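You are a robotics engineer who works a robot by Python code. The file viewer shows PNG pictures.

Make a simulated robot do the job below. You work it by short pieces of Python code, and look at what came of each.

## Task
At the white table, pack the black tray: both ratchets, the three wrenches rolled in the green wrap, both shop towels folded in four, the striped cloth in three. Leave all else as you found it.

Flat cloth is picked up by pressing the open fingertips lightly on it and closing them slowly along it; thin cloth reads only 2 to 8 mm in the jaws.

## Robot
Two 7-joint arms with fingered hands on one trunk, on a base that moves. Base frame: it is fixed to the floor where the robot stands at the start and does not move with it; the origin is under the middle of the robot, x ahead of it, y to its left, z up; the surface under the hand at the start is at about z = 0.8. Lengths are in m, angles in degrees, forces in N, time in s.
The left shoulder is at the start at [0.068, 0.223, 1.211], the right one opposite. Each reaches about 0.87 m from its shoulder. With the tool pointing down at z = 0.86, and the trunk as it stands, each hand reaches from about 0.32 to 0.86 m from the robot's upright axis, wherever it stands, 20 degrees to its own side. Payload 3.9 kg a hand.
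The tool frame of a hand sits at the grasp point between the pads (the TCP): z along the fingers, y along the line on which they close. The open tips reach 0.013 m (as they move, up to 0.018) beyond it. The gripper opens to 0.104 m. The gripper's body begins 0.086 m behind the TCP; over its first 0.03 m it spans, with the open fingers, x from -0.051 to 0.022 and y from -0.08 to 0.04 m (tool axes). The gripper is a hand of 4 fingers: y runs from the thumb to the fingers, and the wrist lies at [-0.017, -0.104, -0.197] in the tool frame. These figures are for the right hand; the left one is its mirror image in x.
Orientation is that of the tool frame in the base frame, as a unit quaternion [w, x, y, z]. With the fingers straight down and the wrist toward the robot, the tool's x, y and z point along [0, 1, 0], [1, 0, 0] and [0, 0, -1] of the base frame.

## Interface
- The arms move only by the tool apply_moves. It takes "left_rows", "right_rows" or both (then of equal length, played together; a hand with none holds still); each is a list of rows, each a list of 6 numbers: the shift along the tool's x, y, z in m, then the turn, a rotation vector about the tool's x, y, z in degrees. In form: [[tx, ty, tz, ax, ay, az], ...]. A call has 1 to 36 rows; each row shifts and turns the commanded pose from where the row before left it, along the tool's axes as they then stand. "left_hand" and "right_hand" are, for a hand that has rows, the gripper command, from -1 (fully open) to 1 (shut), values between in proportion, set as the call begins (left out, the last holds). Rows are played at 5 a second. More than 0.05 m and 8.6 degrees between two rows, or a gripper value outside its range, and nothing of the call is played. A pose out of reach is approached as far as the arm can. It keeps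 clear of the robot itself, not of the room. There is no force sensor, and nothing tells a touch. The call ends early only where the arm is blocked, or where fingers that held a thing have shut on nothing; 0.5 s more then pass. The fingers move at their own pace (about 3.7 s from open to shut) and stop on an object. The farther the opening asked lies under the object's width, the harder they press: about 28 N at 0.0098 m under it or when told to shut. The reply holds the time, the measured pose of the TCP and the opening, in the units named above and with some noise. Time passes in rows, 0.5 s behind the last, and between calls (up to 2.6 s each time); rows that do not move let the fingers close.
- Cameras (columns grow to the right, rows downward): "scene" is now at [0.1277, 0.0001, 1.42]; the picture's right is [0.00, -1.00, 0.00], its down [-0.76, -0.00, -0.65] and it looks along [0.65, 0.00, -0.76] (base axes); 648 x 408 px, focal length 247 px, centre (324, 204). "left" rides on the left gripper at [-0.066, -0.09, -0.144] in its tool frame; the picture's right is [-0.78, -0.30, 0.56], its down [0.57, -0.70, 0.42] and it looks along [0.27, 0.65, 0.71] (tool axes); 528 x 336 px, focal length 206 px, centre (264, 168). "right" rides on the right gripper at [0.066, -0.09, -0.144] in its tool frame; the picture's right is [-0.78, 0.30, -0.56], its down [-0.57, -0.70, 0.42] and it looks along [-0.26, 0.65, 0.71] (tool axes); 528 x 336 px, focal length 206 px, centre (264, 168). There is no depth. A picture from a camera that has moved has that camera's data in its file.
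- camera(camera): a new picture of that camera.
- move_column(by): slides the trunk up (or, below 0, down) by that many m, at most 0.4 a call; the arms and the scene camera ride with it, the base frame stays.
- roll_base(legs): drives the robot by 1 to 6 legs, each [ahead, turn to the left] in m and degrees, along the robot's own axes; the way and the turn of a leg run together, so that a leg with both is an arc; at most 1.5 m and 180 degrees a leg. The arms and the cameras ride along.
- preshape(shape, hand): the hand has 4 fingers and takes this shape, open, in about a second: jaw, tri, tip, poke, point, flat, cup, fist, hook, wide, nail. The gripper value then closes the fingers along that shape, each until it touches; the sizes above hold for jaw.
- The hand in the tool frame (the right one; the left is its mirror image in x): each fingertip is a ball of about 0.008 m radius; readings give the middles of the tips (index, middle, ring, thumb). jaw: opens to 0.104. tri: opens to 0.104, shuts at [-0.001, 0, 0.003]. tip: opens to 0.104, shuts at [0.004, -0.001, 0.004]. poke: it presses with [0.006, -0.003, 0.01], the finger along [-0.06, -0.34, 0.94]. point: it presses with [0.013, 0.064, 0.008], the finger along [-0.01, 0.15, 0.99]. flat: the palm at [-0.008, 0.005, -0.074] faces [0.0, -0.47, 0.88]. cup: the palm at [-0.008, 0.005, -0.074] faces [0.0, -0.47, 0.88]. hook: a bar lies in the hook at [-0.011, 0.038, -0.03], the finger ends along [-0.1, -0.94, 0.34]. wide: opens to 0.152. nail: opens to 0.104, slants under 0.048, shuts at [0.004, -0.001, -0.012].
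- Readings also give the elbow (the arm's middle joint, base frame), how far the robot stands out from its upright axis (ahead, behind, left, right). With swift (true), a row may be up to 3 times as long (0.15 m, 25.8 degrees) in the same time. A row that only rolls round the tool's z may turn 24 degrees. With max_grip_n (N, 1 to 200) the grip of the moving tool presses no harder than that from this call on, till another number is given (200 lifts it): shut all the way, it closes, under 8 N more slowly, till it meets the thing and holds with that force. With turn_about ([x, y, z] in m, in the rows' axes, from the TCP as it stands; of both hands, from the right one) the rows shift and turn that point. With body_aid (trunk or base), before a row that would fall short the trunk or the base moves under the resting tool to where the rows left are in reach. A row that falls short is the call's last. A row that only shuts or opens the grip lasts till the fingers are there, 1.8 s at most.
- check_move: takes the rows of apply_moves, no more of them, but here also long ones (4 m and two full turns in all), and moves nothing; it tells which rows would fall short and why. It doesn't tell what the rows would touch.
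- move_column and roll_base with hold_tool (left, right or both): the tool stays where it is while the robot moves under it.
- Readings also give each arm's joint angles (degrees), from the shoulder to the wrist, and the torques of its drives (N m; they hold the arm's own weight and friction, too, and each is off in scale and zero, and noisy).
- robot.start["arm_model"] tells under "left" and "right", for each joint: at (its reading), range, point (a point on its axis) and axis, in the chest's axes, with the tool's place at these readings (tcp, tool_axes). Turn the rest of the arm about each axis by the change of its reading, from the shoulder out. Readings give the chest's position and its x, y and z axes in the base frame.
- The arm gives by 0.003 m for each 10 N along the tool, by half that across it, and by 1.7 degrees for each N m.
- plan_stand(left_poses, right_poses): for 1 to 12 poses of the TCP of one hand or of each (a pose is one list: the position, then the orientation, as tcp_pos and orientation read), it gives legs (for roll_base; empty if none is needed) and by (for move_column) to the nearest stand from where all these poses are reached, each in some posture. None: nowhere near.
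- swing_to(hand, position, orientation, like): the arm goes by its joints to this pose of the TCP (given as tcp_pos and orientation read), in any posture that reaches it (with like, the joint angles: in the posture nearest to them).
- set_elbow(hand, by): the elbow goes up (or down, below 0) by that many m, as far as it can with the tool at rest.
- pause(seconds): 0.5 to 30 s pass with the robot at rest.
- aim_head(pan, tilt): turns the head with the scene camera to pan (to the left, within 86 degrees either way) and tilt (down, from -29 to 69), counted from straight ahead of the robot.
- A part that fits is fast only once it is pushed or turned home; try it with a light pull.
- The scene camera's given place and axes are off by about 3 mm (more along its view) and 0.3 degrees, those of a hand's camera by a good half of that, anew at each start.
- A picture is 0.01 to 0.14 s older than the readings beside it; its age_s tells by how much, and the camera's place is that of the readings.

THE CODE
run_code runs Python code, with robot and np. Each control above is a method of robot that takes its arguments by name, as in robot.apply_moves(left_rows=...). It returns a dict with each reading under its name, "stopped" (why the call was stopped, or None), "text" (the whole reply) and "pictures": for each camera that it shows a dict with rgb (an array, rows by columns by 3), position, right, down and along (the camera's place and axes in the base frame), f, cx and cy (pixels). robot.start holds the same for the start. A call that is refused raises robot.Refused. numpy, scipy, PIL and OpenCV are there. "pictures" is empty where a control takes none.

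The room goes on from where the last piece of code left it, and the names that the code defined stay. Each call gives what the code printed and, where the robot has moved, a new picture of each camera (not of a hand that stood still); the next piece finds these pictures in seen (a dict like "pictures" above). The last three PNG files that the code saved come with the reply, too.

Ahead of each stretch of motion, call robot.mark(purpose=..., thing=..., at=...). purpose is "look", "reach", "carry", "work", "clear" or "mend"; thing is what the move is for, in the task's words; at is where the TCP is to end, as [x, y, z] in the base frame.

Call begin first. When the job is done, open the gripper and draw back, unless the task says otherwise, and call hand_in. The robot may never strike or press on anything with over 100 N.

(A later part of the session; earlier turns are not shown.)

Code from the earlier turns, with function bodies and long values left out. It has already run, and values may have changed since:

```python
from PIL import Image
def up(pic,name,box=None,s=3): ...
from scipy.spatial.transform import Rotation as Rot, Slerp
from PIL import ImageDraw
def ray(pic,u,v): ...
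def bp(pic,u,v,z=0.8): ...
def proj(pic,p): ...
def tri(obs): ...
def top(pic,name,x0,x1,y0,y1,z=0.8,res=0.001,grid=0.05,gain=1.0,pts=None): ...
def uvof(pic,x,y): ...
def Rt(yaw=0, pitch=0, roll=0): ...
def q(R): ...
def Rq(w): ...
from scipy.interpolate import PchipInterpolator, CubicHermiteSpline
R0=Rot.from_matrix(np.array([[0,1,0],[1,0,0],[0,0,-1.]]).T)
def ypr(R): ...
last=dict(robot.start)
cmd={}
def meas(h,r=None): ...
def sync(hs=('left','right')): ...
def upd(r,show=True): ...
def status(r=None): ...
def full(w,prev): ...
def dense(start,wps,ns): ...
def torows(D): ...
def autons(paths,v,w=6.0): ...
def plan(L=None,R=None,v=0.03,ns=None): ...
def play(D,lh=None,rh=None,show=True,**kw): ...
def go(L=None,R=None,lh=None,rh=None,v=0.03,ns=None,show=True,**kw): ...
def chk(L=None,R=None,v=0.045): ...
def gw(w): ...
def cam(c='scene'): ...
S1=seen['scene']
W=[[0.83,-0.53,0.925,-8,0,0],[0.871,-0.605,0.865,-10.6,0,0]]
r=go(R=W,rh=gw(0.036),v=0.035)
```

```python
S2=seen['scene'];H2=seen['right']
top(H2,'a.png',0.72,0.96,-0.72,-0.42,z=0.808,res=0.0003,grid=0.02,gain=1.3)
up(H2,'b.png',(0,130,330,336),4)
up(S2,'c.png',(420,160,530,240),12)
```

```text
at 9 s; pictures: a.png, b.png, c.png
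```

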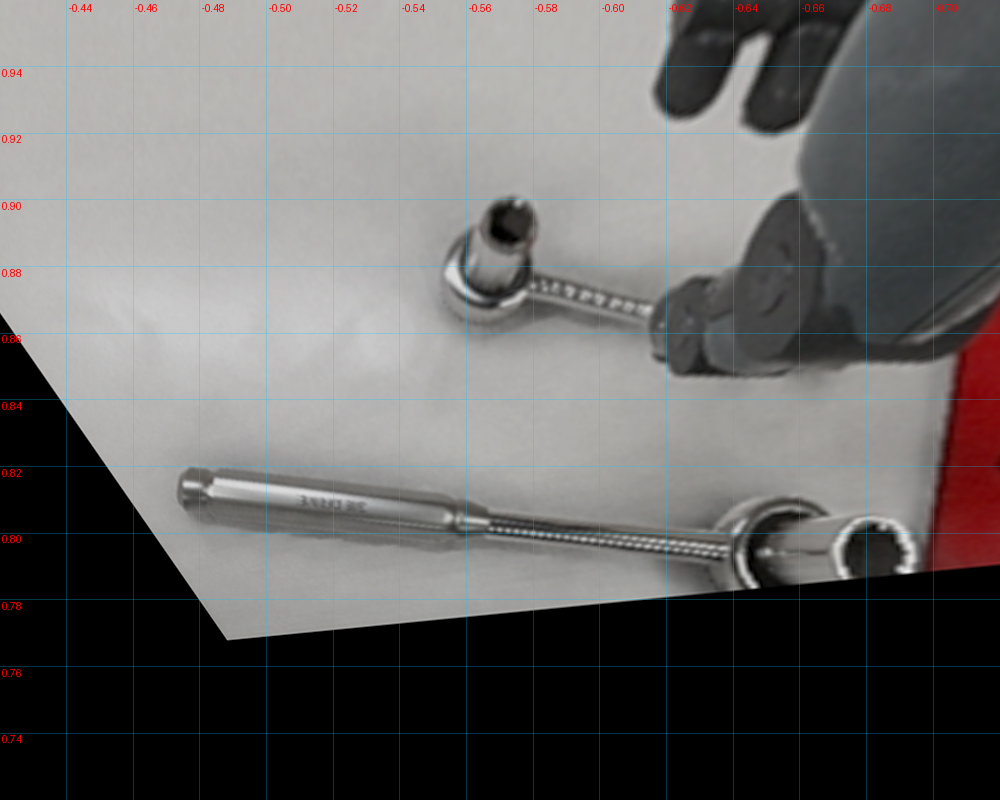

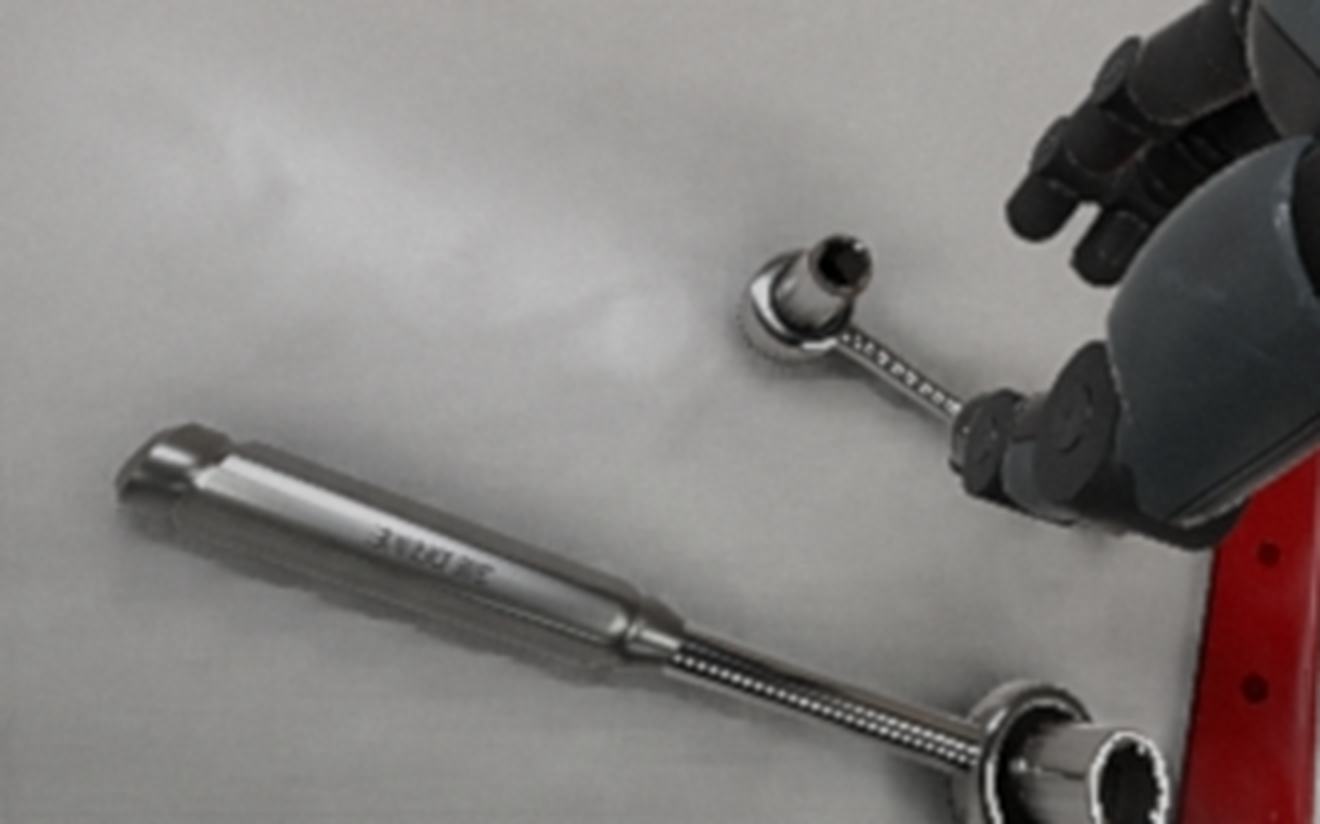

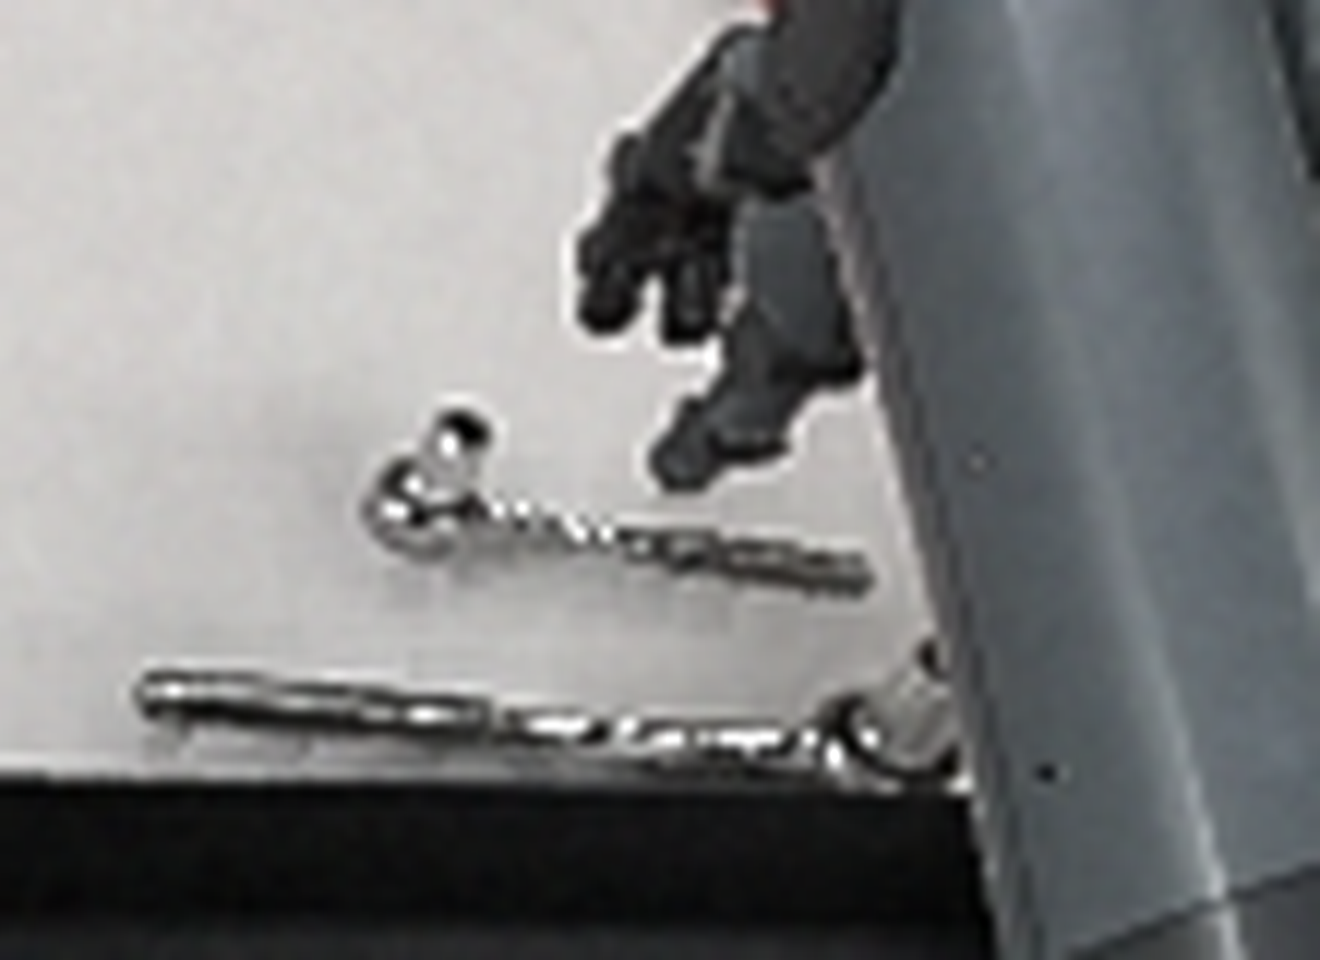

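```python
print(tri([(H2,210.25,195.75),(S2,458.6,196.0)]))
print(tri([(H2,135/4,130+465/4),(S2,420+142/12,160+695/12)]))
print(tri([(H2,1128/4,130+780/4),(S1,430+980/14,180+495/14)]))
r=go(R=[[0.8695,-0.603,0.8125]],ns=[4])
print(last['right_fingertips'],last['right_joint torques'])
def grip(lh=None,rh=None,n=1,show=True,**kw):
    a=dict(kw)
    if lh is not None: a['left_rows']=[[0]*6]*n; a['left_hand']=lh
    if rh is not None: a['right_rows']=[[0]*6]*n; a['right_hand']=rh
    return upd(robot.apply_moves(**a),show)
r=grip(rh=1,max_grip_n=15)
print(last['right_fingertips'],last['right_joint torques'])
```

```text
(array([ 0.8775759 , -0.56400711,  0.84015777]), [array([-0.2, -0.6]), array([0.1, 0.1])])
(array([ 0.81311372, -0.47312993,  0.80704741]), [array([-0.4, -1.6]), array([0.3, 0.3])])
(array([ 0.79530361, -0.65212889,  0.8470295 ]), [array([1.8, 0.5]), array([-0.6,  0.1])])
left pos [0.6308 0.1254 0.9598] ypr [0.6 0.2 0.1] err mm [ 0.2 -0.1 -0.2] w 0.1036 jaw q [-4, -8, -1, 143, -6, -102, -7]
right pos [ 0.8697 -0.6026  0.8123] ypr [-10.4   0.2  -0.1] err mm [ 0.2  0.4 -0.2] w 0.0358 jaw q [23, 27, 6, 71, 21, -60, 5]
t 10.1 base [0.2088, -0.1477, 0.6] chest z 1.2111
[[0.0097, 0.0265, 0.0041], [-0.0108, 0.026, 0.0043], [-0.0322, 0.0258, 0.0013], [0.0001, -0.0266, 0.0024]] [15.81, 8.84, 3.68, 7.4, -0.8, 0.68, 0.11]
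left pos [0.6304 0.1257 0.96  ] ypr [0.6 0.2 0.1] err mm [-0.2  0.2  0. ] w 0.1036 jaw q [-4, -8, -1, 143, -6, -102, -7]
right pos [ 0.8692 -0.6025  0.8139] ypr [-10.4   0.3  -0.2] err mm [-0.3  0.5  1.4] w 0.0034 jaw q [23, 27, 6, 71, 21, -60, 5]
t 12.2 base [0.2088, -0.1477, 0.6] chest z 1.2112
[[0.0074, 0.0071, 0.0031], [-0.0109, 0.0072, 0.0027], [-0.0293, 0.0037, 0.0007], [-0.0002, -0.0059, 0.0017]] [15.05, 9.05, 3.15, 6.81, -0.6, 0.52, 0.14]
at 12 s; pictures: scene, right
```

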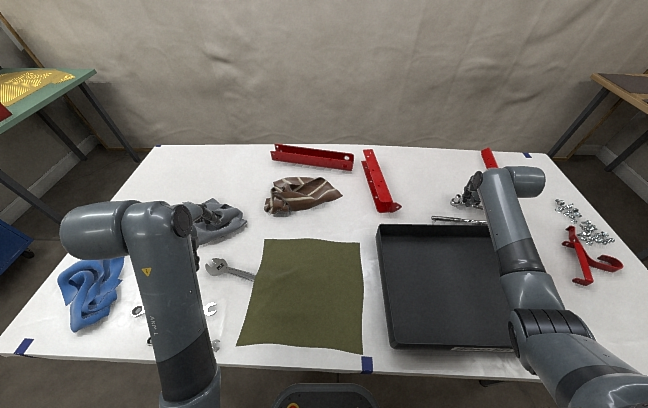

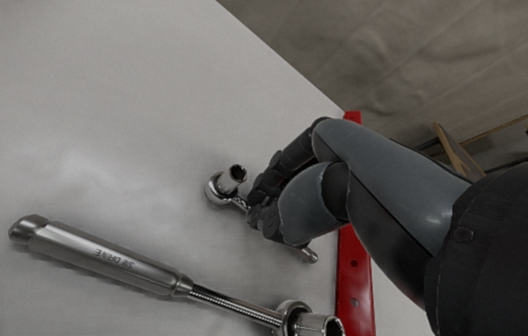

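```python
H3=seen['right']
def tips(h,r=None):
    r=r or last
    return np.array(r[h+'_tcp_pos'])+Rq(r[h+'_orientation']).apply(np.array(r[h+'_fingertips']))
print(tips('right'))
def upm(pic,name,box,s,pts=(),gain=1.0):
    a=np.array(pic['rgb']).astype(float)
    a=(255*(a/255)**(1/gain)).astype(np.uint8)
    im=Image.fromarray(a).crop(box); im=im.resize((int(im.width*s),int(im.height*s)),Image.LANCZOS)
    D=ImageDraw.Draw(im)
    for p in pts:
        u,v=proj(pic,p);u=(u-box[0])*s;v=(v-box[1])*s
        D.ellipse([u-4,v-4,u+4,v+4],outline=(255,0,255))
    st=10 if s>=6 else 20 if s>=3.5 else 50
    for u in range(-(-box[0]//st)*st,box[2],st): D.text(((u-box[0])*s,0),'|%d'%u,fill=(255,255,0))
    for v in range(-(-box[1]//st)*st,box[3],st): D.text((0,(v-box[1])*s-5),'-%d'%v,fill=(255,255,0))
    im.save(name)
upm(H3,'a.png',(180,130,350,280),8,tips('right'),1.6)
upm(seen['scene'],'b.png',(420,160,530,240),12,tips('right'))
```

```text
[[ 0.87752994 -0.59651592  0.81080436]
 [ 0.87432662 -0.61453195  0.81127512]
 [ 0.86755818 -0.63198981  0.81332965]
 [ 0.86336724 -0.60164069  0.8121736 ]]
at 12 s; pictures: a.png, b.png
```

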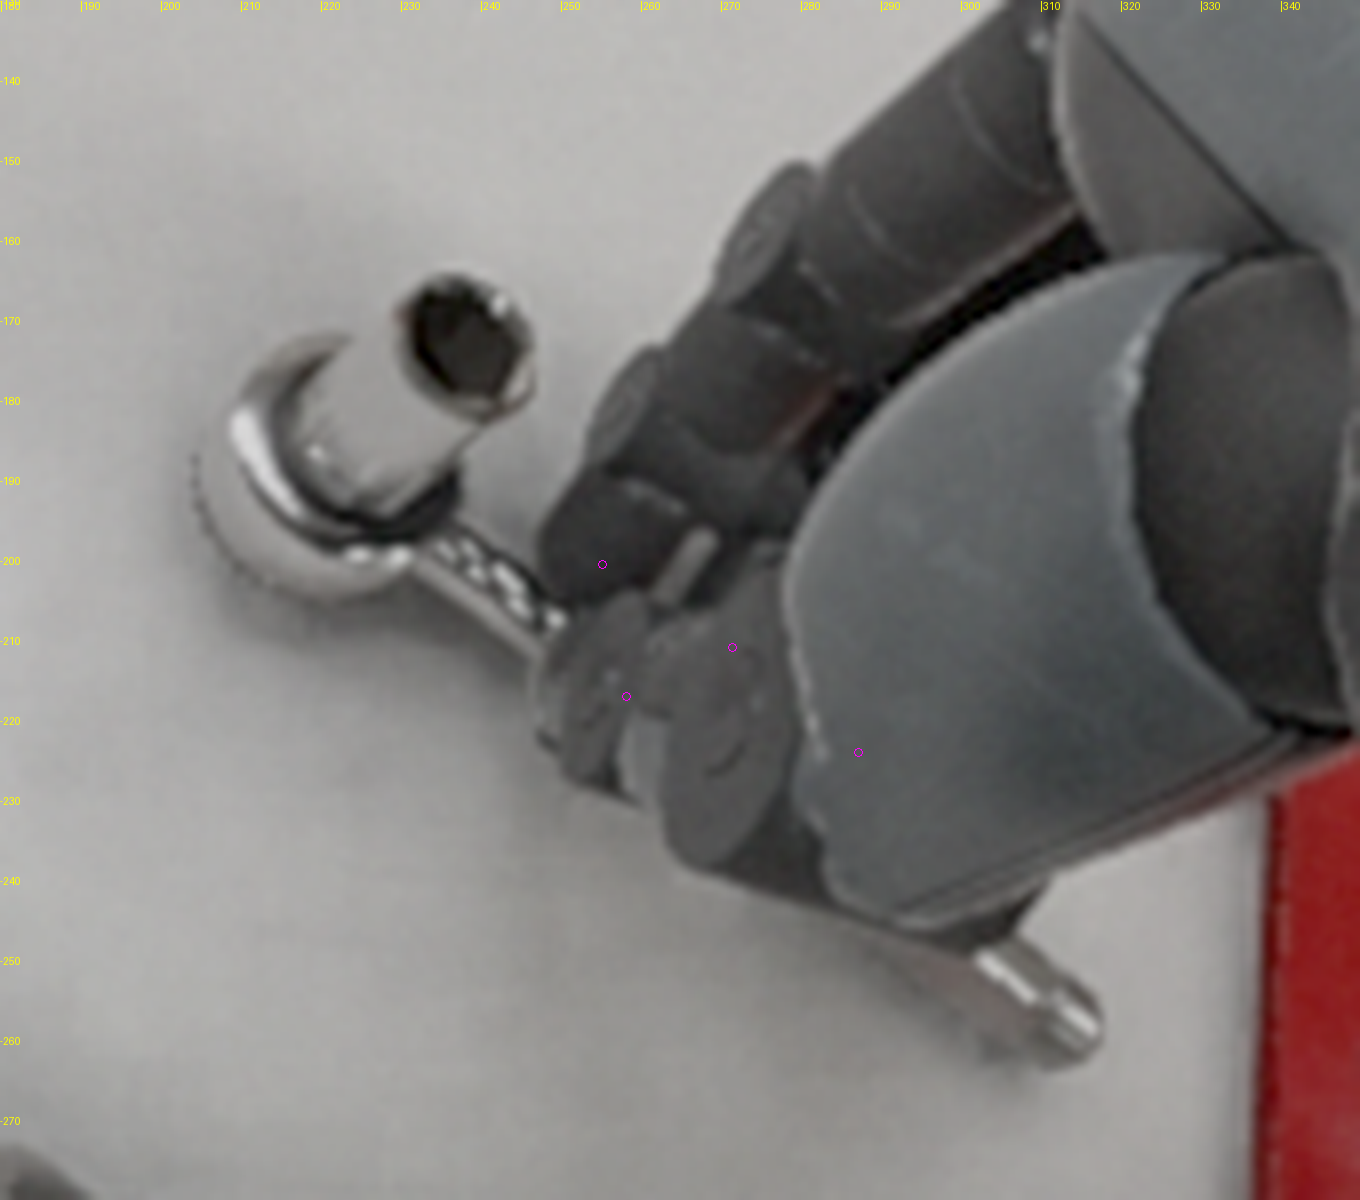

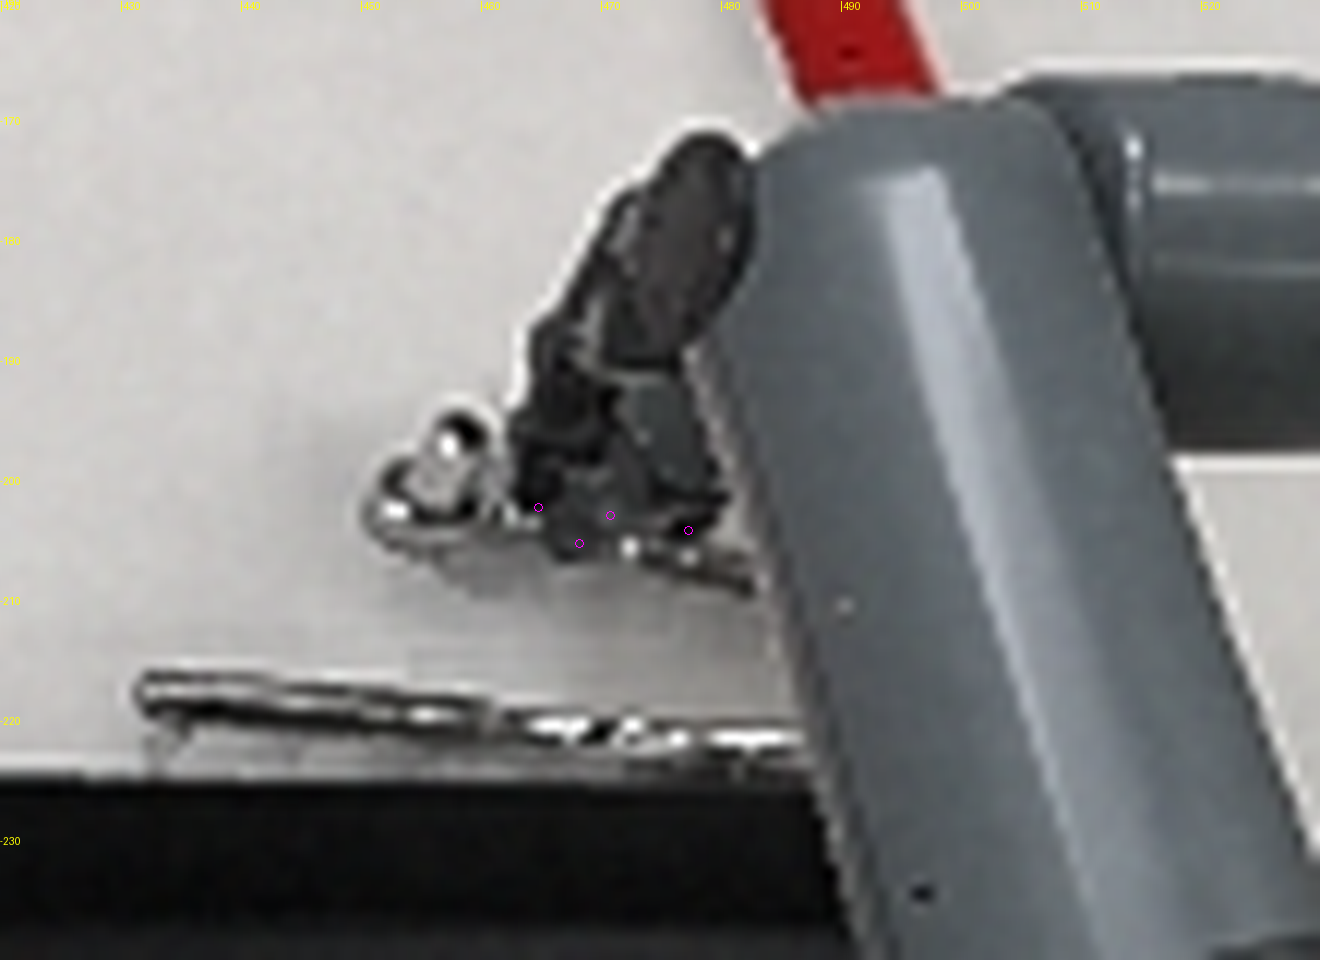

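```python
print(tri([(H2,210.25,195.75),(H3,238,173)]))
robot.mark(purpose='mend',thing='small ratchet',at=[0.869,-0.606,0.808])
r=go(R=[[0.8693,-0.604,0.8125],[0.869,-0.606,0.807]],rh=gw(0.026),ns=[4,3])
print(last['right_fingertips'],last['right_joint torques']); print(tips('right'))
```

```text
(array([ 0.88151997, -0.56662949,  0.83115758]), [array([0. , 0.1]), array([-0.1, -0.1])])
left pos [0.6304 0.1258 0.9599] ypr [0.6 0.2 0.1] err mm [-0.2  0.3 -0.1] w 0.1036 jaw q [-4, -8, -1, 143, -6, -102, -7]
right pos [ 0.8687 -0.6053  0.8092] ypr [-10.6   0.2  -0.1] err mm [-0.3  0.7  2.2] w 0.0244 jaw q [23, 27, 6, 70, 21, -60, 4]
t 14.6 base [0.2088, -0.1477, 0.6] chest z 1.2113
[[0.0093, 0.0216, 0.0032], [-0.0109, 0.0208, 0.0045], [-0.0316, 0.0208, -0.0003], [-0.0005, -0.0218, 0.0024]] [14.34, 9.14, 3.09, 5.68, -0.52, 0.42, -0.02]
[[ 0.89165059 -0.60011782  0.80608464]
 [ 0.88717082 -0.61983218  0.80480174]
 [ 0.88336098 -0.64017358  0.80962277]
 [ 0.84718701 -0.60180441  0.80670559]]
at 15 s; pictures: scene, right
```

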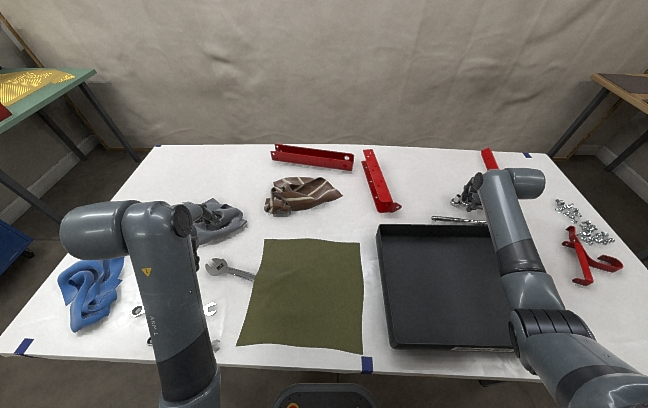

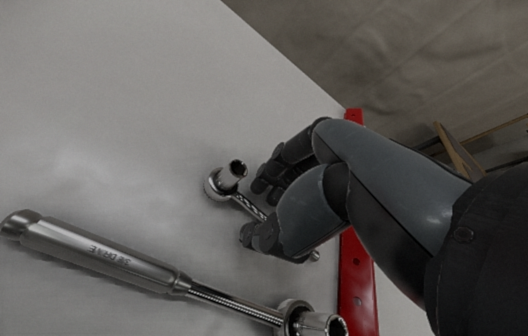

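```python
r=grip(rh=1,max_grip_n=8)
print(last['right_fingertips']); print(tips('right'))
upm(cam('right'),'a.png',(180,130,350,280),8,tips('right'),1.6)
```

```text
left pos [0.6305 0.1258 0.9598] ypr [0.6 0.2 0.1] err mm [-0.1  0.3 -0.2] w 0.1036 jaw q [-4, -8, -1, 143, -6, -102, -7]
right pos [ 0.8694 -0.6052  0.8096] ypr [-10.4   0.3  -0.2] err mm [0.4 0.8 2.6] w 0.0025 jaw q [23, 27, 6, 70, 21, -60, 4]
t 16.2 base [0.2088, -0.1477, 0.6] chest z 1.2112
[[0.0073, 0.0059, 0.0034], [-0.0113, 0.0048, 0.0029], [-0.0299, 0.0031, 0.0005], [-0.0004, -0.0129, 0.0033]]
[[ 0.87653274 -0.59909928  0.80619922]
 [ 0.87209462 -0.61719355  0.8067656 ]
 [ 0.86705905 -0.63517086  0.80922918]
 [ 0.85665213 -0.60328256  0.80624212]]
at 16 s; pictures: scene, right, a.png
```

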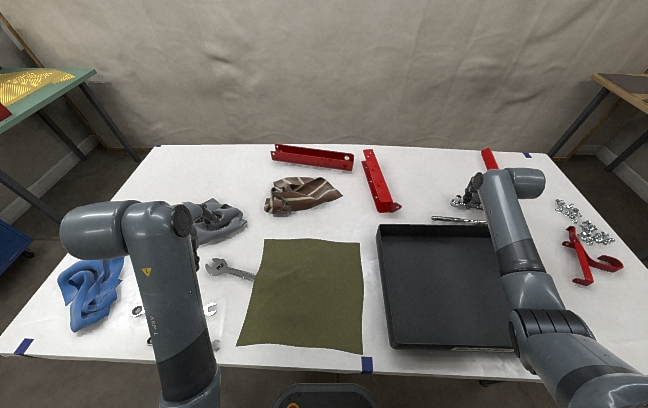

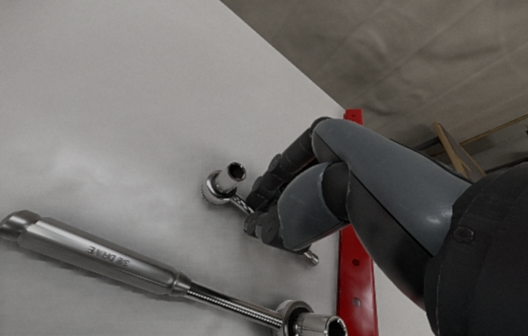

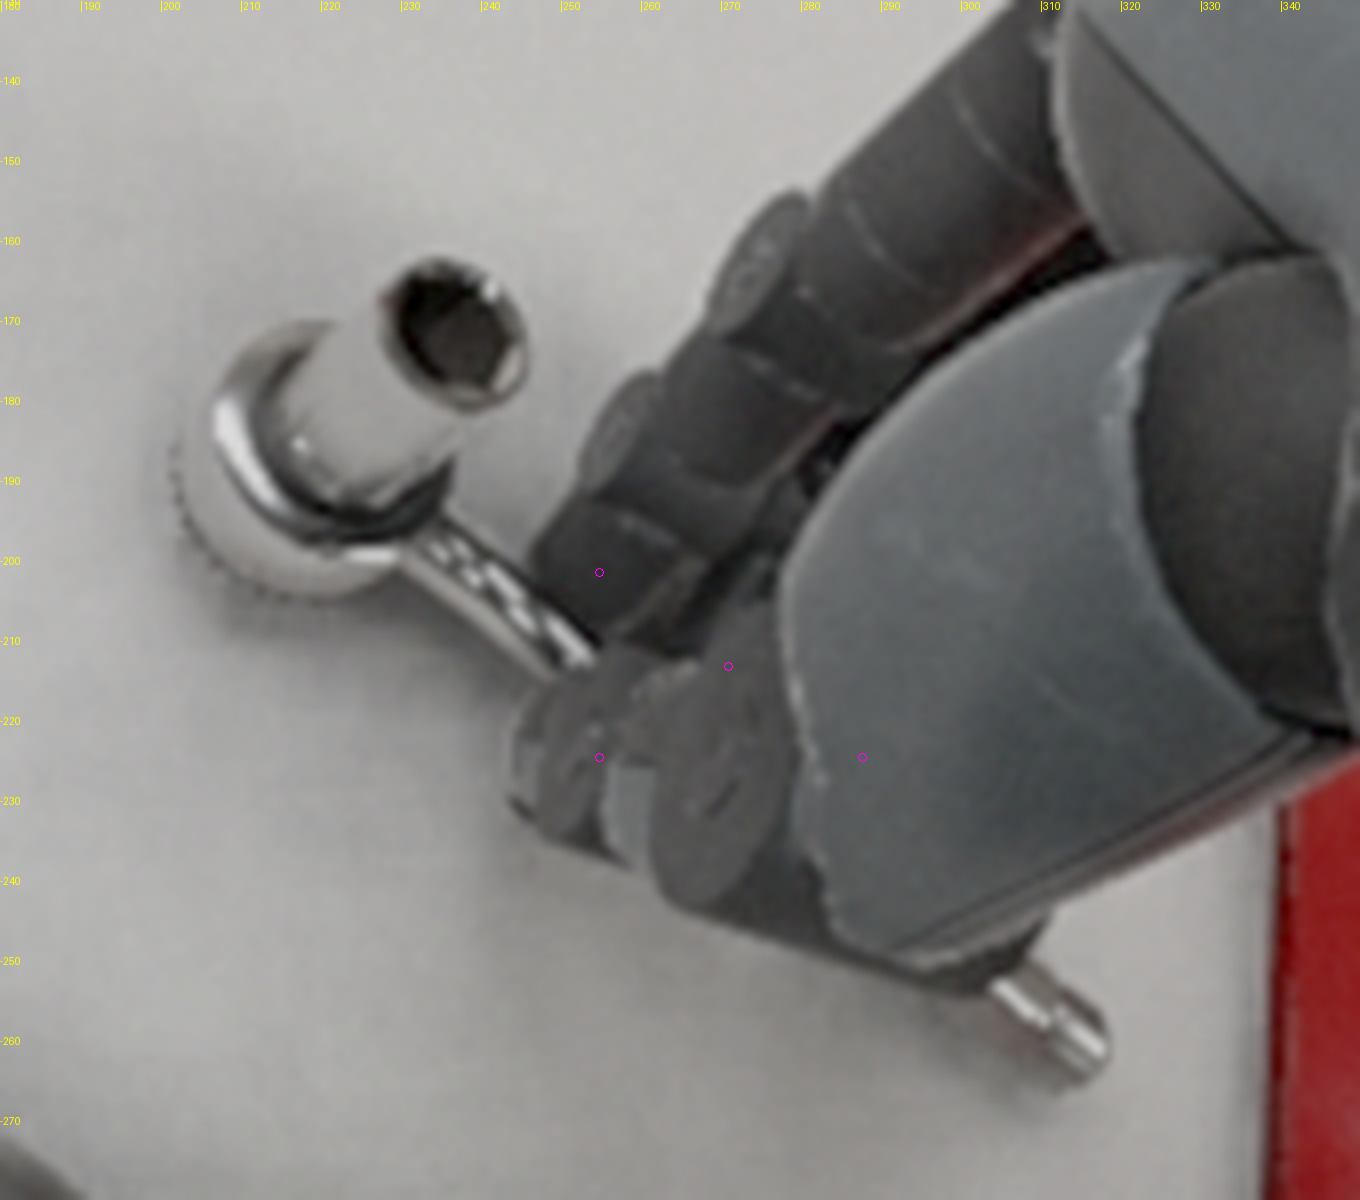

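```python
robot.mark(purpose='carry',thing='small ratchet',at=[0.665,-0.585,0.815])
r=go(R=[[0.869,-0.606,0.84]],ns=[5])
print(last['right_fingertips'])
```

```text
left pos [0.6308 0.1255 0.9599] ypr [0.6 0.2 0.1] err mm [ 0.2  0.  -0.1] w 0.1036 jaw q [-4, -8, -1, 143, -6, -102, -7]
right pos [ 0.8689 -0.6057  0.8404] ypr [-10.6   0.2  -0.1] err mm [-0.1  0.3  0.4] w 0.0 jaw q [23, 28, 7, 75, 21, -64, 5]
t 17.6 base [0.2088, -0.1477, 0.6] chest z 1.2111
[[0.0068, 0.0029, 0.0036], [-0.0114, 0.0038, 0.0032], [-0.0297, 0.0024, -0.0016], [0.0007, -0.0075, 0.0019]]
at 18 s; pictures: scene, right
```

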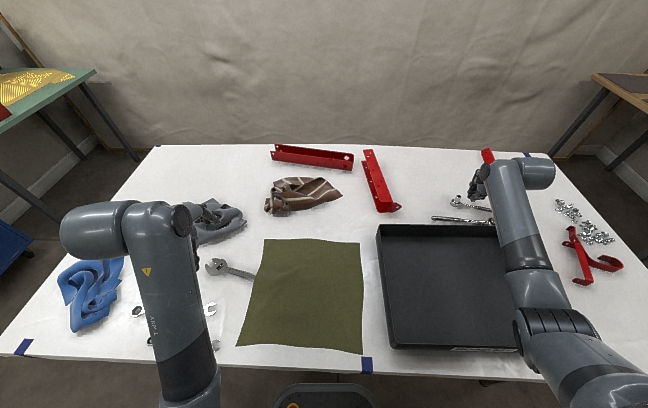

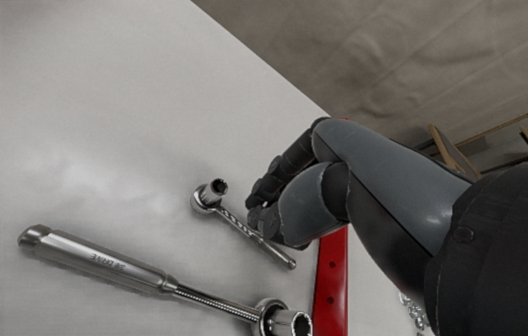

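```python
H4=seen['right']
robot.mark(purpose='mend',thing='small ratchet',at=[0.868,-0.603,0.803])
r=upd(robot.preshape(shape='nail',hand='right'))
print(last['right_fingertips'])
r=go(R=[[0.869,-0.604,0.83]],rh=gw(0.019),ns=[12])
print(last['right_fingertips']); print(tips('right'))
top(cam('right'),'a.png',0.78,0.94,-0.72,-0.5,z=0.803,res=0.0002,grid=0.01,gain=1.3,pts=tips('right'))
top(H4,'b.png',0.78,0.94,-0.72,-0.5,z=0.803,res=0.0002,grid=0.01,gain=1.3)
```

```text
left pos [0.6308 0.1255 0.9598] ypr [0.6 0.2 0.1] err mm [ 0.2  0.  -0.2] w 0.1036 jaw q [-4, -8, -1, 143, -6, -102, -7]
right pos [ 0.8689 -0.6057  0.8401] ypr [-10.6   0.2  -0.1] err mm [-0.1  0.3  0.1] w 0.0916 nail q [23, 28, 7, 75, 21, -64, 5]
t 18.5 base [0.2088, -0.1477, 0.6] chest z 1.2111
[[0.0119, 0.0565, 0.0036], [-0.0108, -0.0057, -0.0419], [-0.0299, -0.0072, -0.0529], [-0.0002, -0.0567, 0.0021]]
left pos [0.6309 0.1255 0.9598] ypr [0.6 0.2 0.1] err mm [ 0.3  0.  -0.2] w 0.1036 jaw q [-4, -8, -1, 143, -6, -102, -7]
right pos [ 0.8692 -0.6036  0.8302] ypr [-10.6   0.2  -0.1] err mm [0.2 0.4 0.2] w 0.0188 nail q [23, 28, 7, 74, 21, -63, 5]
t 23.3 base [0.2088, -0.1477, 0.6] chest z 1.2111
[[0.0091, 0.0161, -0.0126], [-0.0113, -0.0032, -0.0459], [-0.0299, -0.0076, -0.0543], [0.0006, -0.0174, -0.0127]]
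[[ 0.88664229 -0.597579    0.84286073]
 [ 0.86379712 -0.6140405   0.87609711]
 [ 0.85603148 -0.63150532  0.8844968 ]
 [ 0.85215216 -0.59980146  0.84282348]]
at 23 s; pictures: scene, right, a.png, b.png
```

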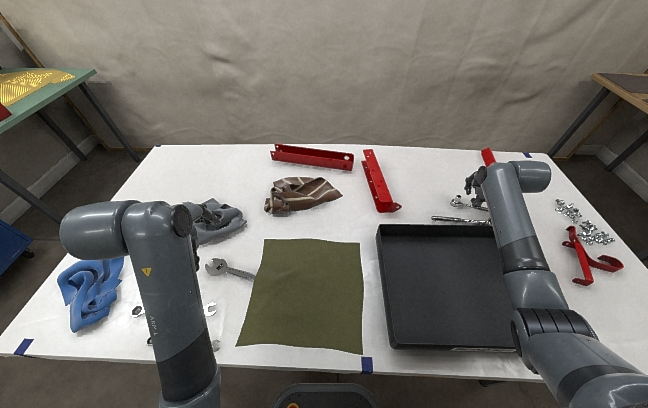

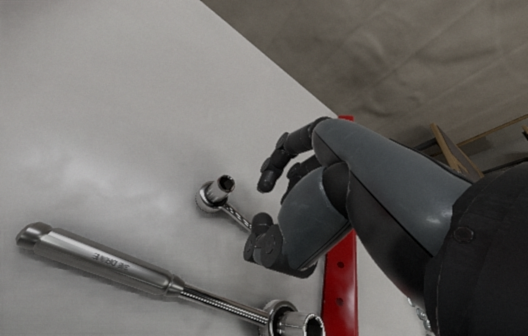

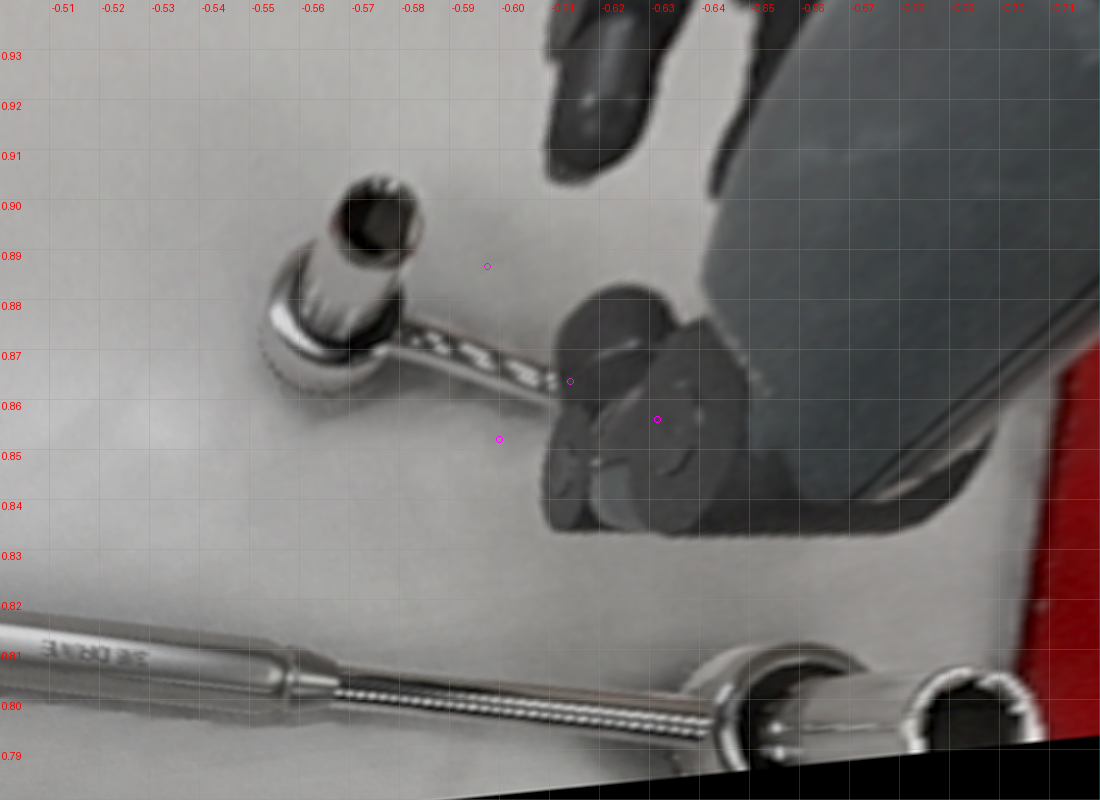

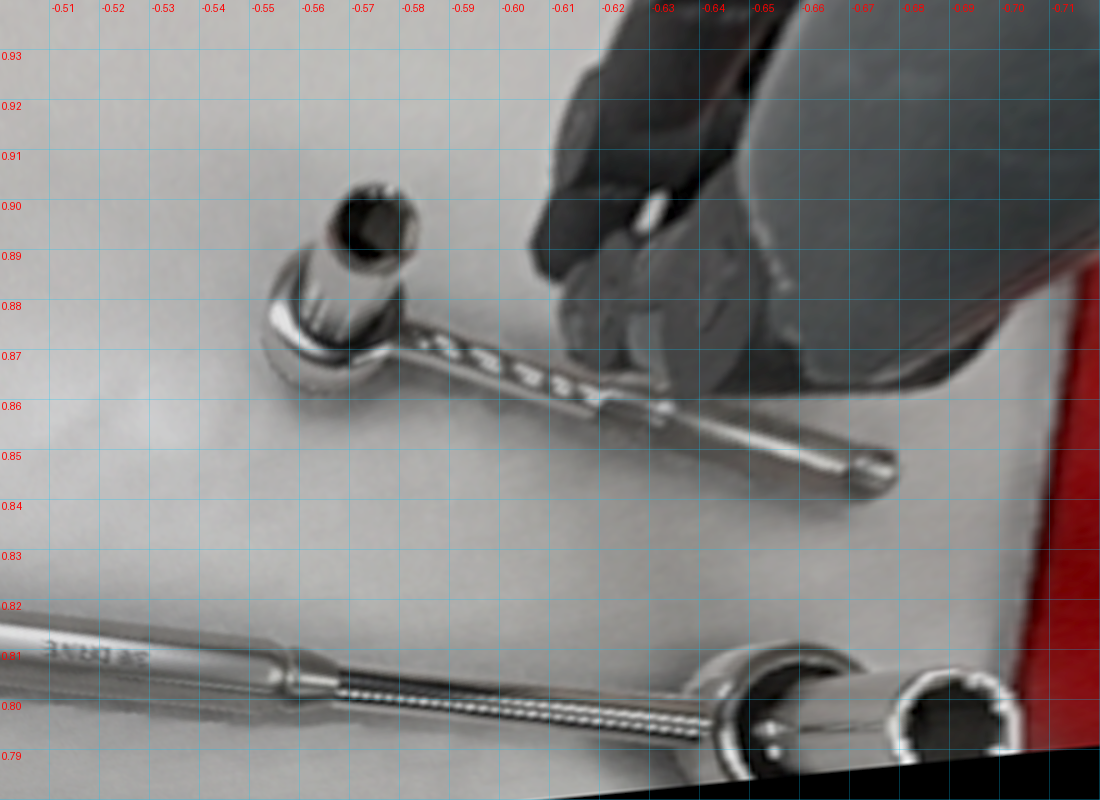

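```python
def touch(hs,zmin,step=0.002,thr=0.0011):
    hs=list(hs)
    while hs:
        a={}
        for h in hs:
            p=cmd[h].copy(); p[2]-=step; a['L' if h=='left' else 'R']=[p]
        go(**a,ns=[1],show=False)
        for h in list(hs):
            e=meas(h)[2]-cmd[h][2]; print(h,'cmd z %.4f err %.1f mm'%(cmd[h][2],e*1000))
            if e>thr or cmd[h][2]<=zmin: hs.remove(h)
r=go(R=[[0.8645,-0.605,0.812,-16,0,0],[0.8645,-0.605,0.796,-16,0,0]],ns=[2,3])
if meas('right')[2]-cmd['right'][2]<0.0011: touch(['right'],0.790)
print(last['right_fingertips']); print(tips('right'))
```

```text
left pos [0.6308 0.1255 0.9598] ypr [0.6 0.2 0.1] err mm [ 0.2  0.  -0.2] w 0.1036 jaw q [-4, -8, -1, 143, -6, -102, -7]
right pos [ 0.865  -0.6046  0.7961] ypr [-16.    0.2  -0.1] err mm [0.5 0.4 0.1] w 0.0185 nail q [22, 25, 6, 70, 15, -58, 11]
t 24.7 base [0.2088, -0.1477, 0.6] chest z 1.2111
right cmd z 0.7940 err -0.4 mm
right cmd z 0.7920 err -0.1 mm
right cmd z 0.7900 err 1.6 mm
[[0.0091, 0.0161, -0.0126], [-0.0113, -0.0032, -0.0459], [-0.0299, -0.0076, -0.0543], [0.0006, -0.0174, -0.0127]]
[[ 0.88269914 -0.60076268  0.80431175]
 [ 0.85829566 -0.61496993  0.83748048]
 [ 0.84887981 -0.63161525  0.84585633]
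 [ 0.84815423 -0.59969465  0.80417421]]
at 26 s; pictures: scene, right
```

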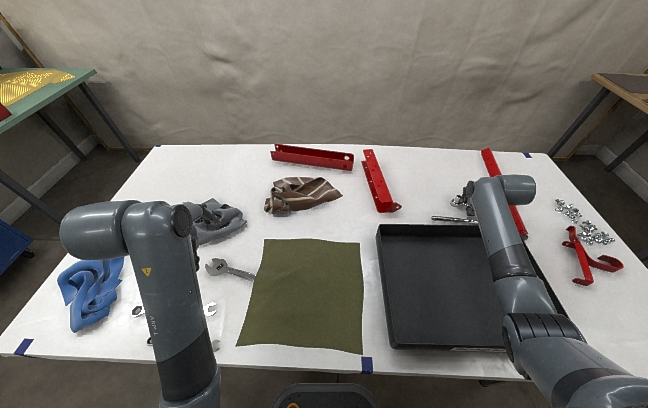

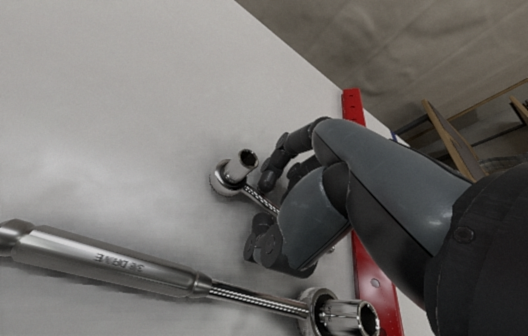

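```python
r=grip(rh=1,max_grip_n=6)
print(last['right_fingertips']); print(tips('right'))
robot.mark(purpose='carry',thing='small ratchet',at=[0.665,-0.585,0.80])
r=go(R=[[None,None,0.825]],ns=[5])
print(last['right_fingertips'])
```

```text
left pos [0.6306 0.1257 0.9599] ypr [0.6 0.2 0.1] err mm [ 0.   0.2 -0.1] w 0.1036 jaw q [-4, -8, -1, 143, -6, -102, -7]
right pos [ 0.864  -0.6048  0.7908] ypr [-16.    0.2   0. ] err mm [-0.5  0.2  0.8] w 0.0062 nail q [22, 25, 6, 70, 15, -58, 11]
t 27.7 base [0.2088, -0.1477, 0.6] chest z 1.2111
[[0.0088, 0.0081, -0.0128], [-0.0109, -0.0028, -0.0502], [-0.0301, -0.0076, -0.0587], [0.001, -0.012, -0.0139]]
[[ 0.87417685 -0.59856998  0.80362609]
 [ 0.8581621  -0.61448539  0.84098767]
 [ 0.84822959 -0.6316138   0.84946664]
 [ 0.85270224 -0.60052401  0.80466674]]
left pos [0.631  0.1255 0.9598] ypr [0.6 0.2 0.1] err mm [ 0.4  0.  -0.2] w 0.1036 jaw q [-4, -8, -1, 143, -6, -102, -7]
right pos [ 0.8644 -0.6045  0.8249] ypr [-16.    0.2  -0.1] err mm [-0.1  0.5 -0.1] w 0.0011 nail q [22, 26, 7, 75, 16, -63, 12]
t 29.1 base [0.2088, -0.1477, 0.6] chest z 1.2111
[[0.0077, 0.0059, -0.012], [-0.0112, -0.0022, -0.0574], [-0.0301, -0.0036, -0.0641], [0.001, -0.0114, -0.0132]]
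at 29 s; pictures: scene, right
```

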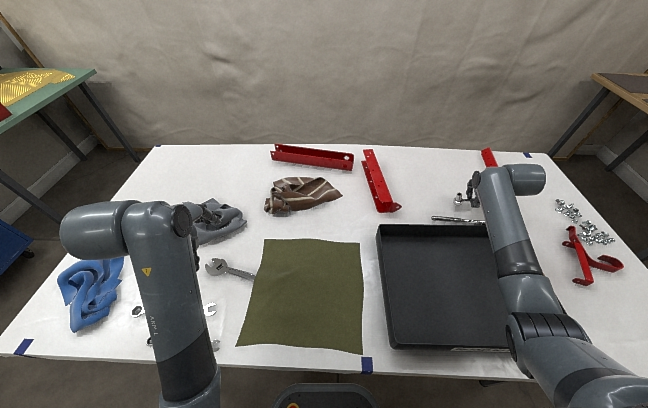

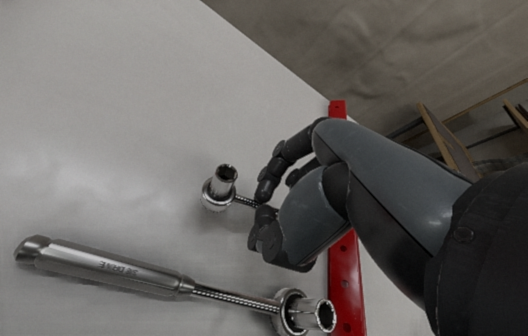

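```python
upm(seen['right'],'a.png',(180,130,350,280),8,tips('right'),1.6)
upm(seen['scene'],'b.png',(420,160,530,240),12,tips('right'))
```

```text
at 29 s; pictures: a.png, b.png
```

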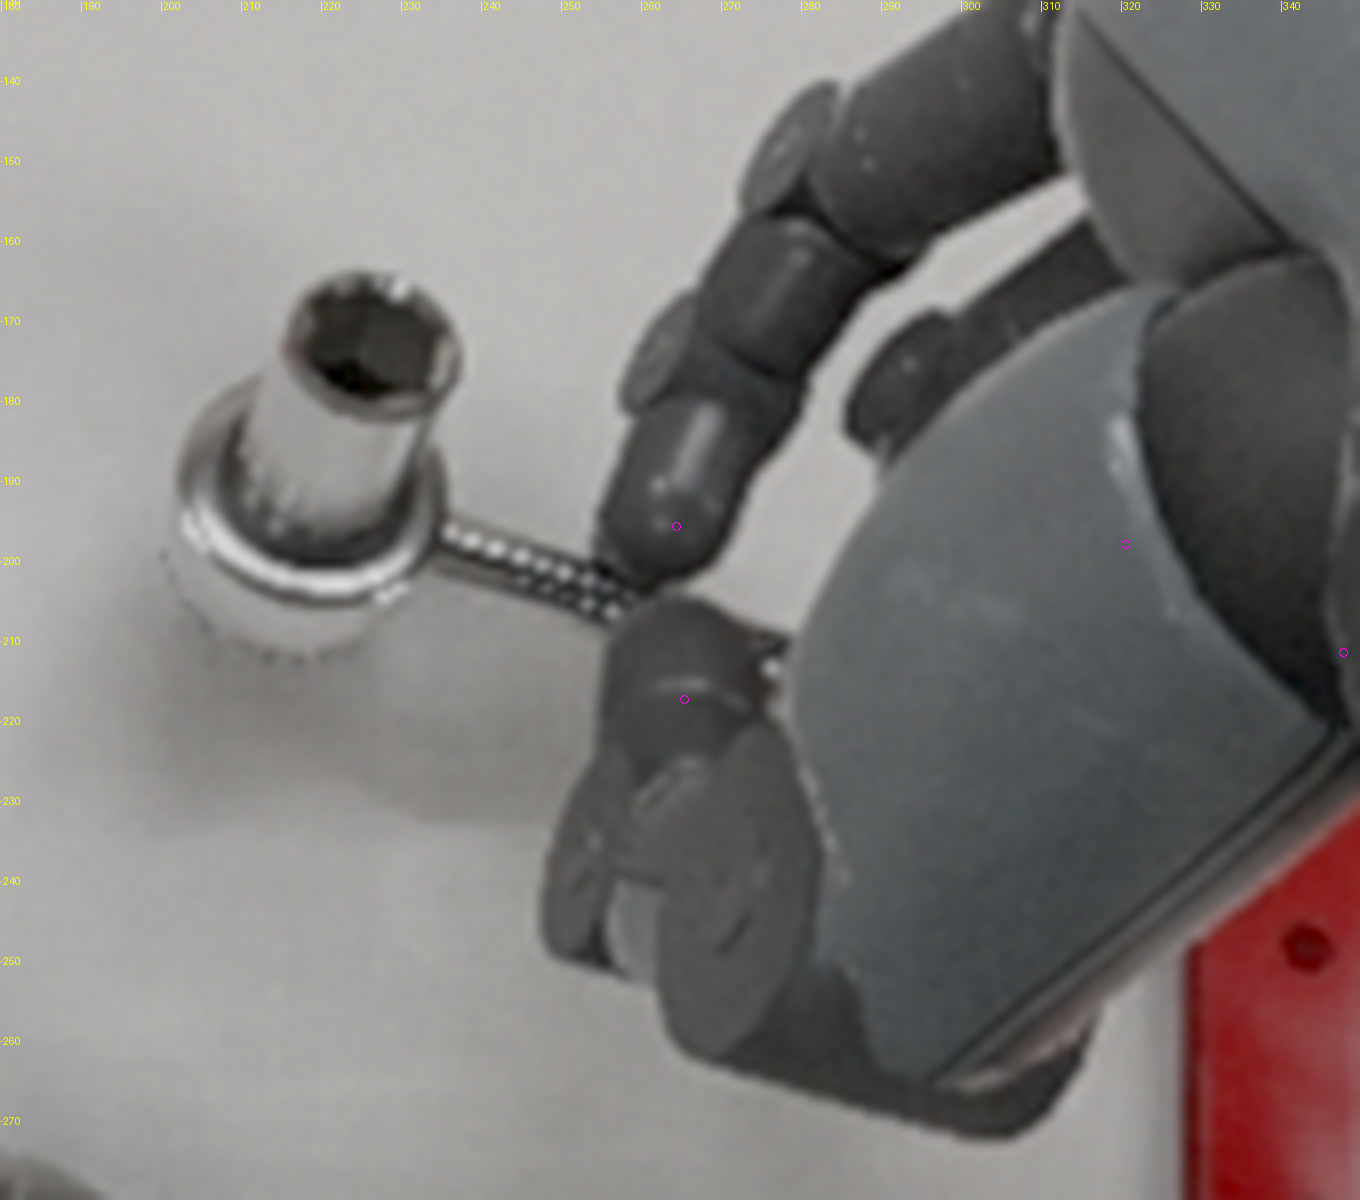

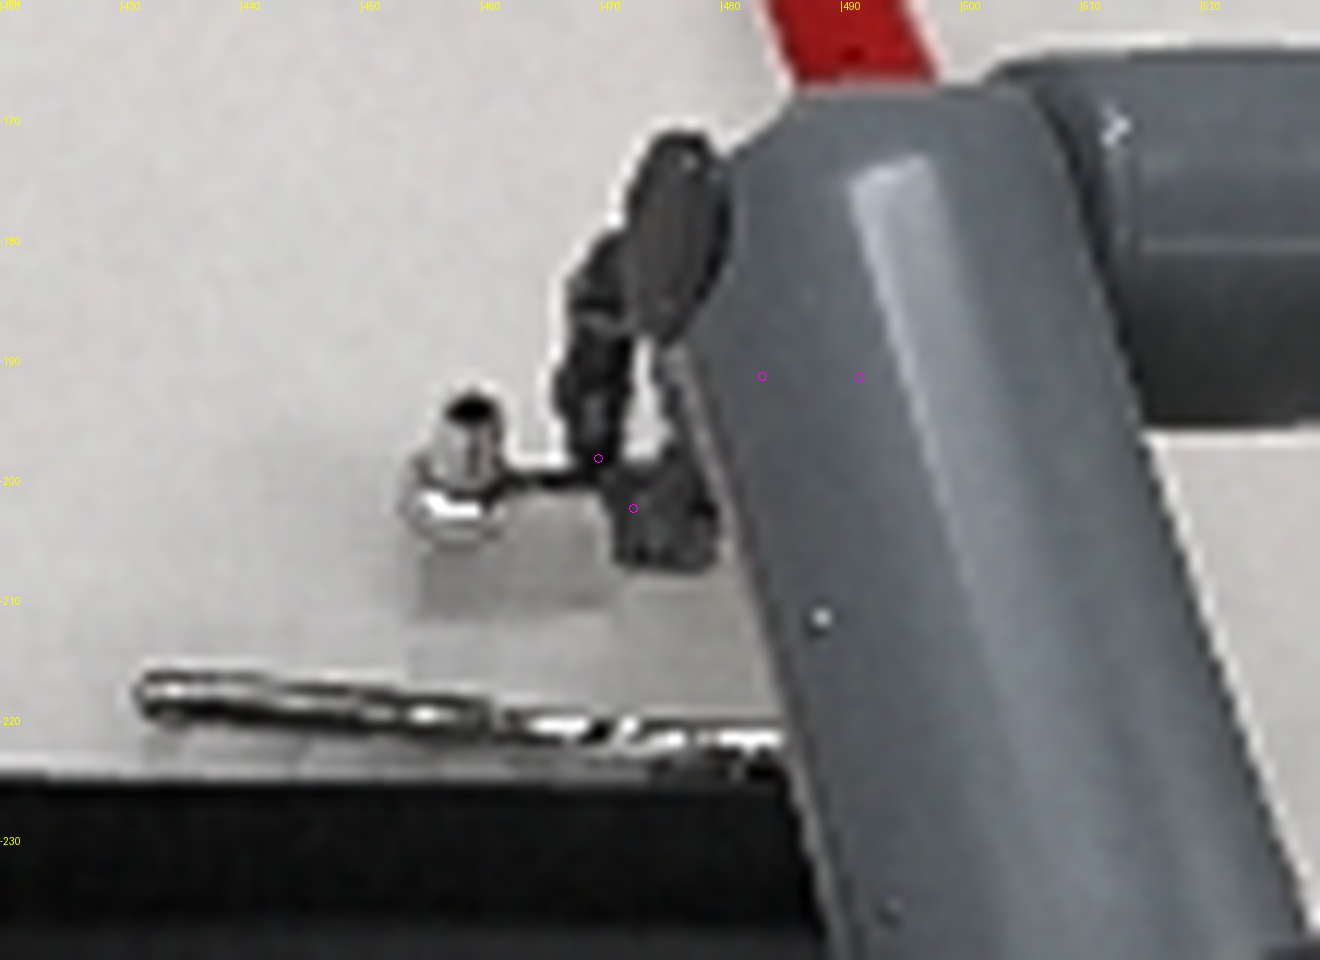

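```python
robot.mark(purpose='carry',thing='small ratchet',at=[0.70,-0.372,0.798])
W=[[0.86,-0.603,0.875,-16],[0.79,-0.53,0.895,-12],[0.705,-0.40,0.875,-6],[0.70,-0.372,0.83,-5],[0.70,-0.372,0.812,-5]]
chk(R=W)
r=go(R=W,ns=[5,6,9,5,3])
print(last['right_fingertips'])
```

```text
every row is in reach
right fingertips at the last pose, as now bent (base frame): [[0.707, -0.364, 0.825], [0.697, -0.383, 0.87], [0.693, -0.401, 0.877], [0.689, -0.37, 0.826]]
left pos [0.6309 0.1255 0.9598] ypr [0.6 0.2 0.1] err mm [ 0.3  0.  -0.2] w 0.1036 jaw q [-4, -8, -1, 143, -6, -102, -7]
right pos [ 0.7005 -0.371   0.8133] ypr [-4.9 -0.1  0.1] err mm [0.5 1.  1.3] w 0.0011 nail q [-10, 12, -15, 120, -5, -72, 23]
t 35.8 base [0.2088, -0.1477, 0.6] chest z 1.2111
[[0.0077, 0.0059, -0.012], [-0.0112, -0.0022, -0.0574], [-0.0301, -0.0036, -0.0641], [0.001, -0.0114, -0.0132]]
at 36 s; pictures: scene, right
```

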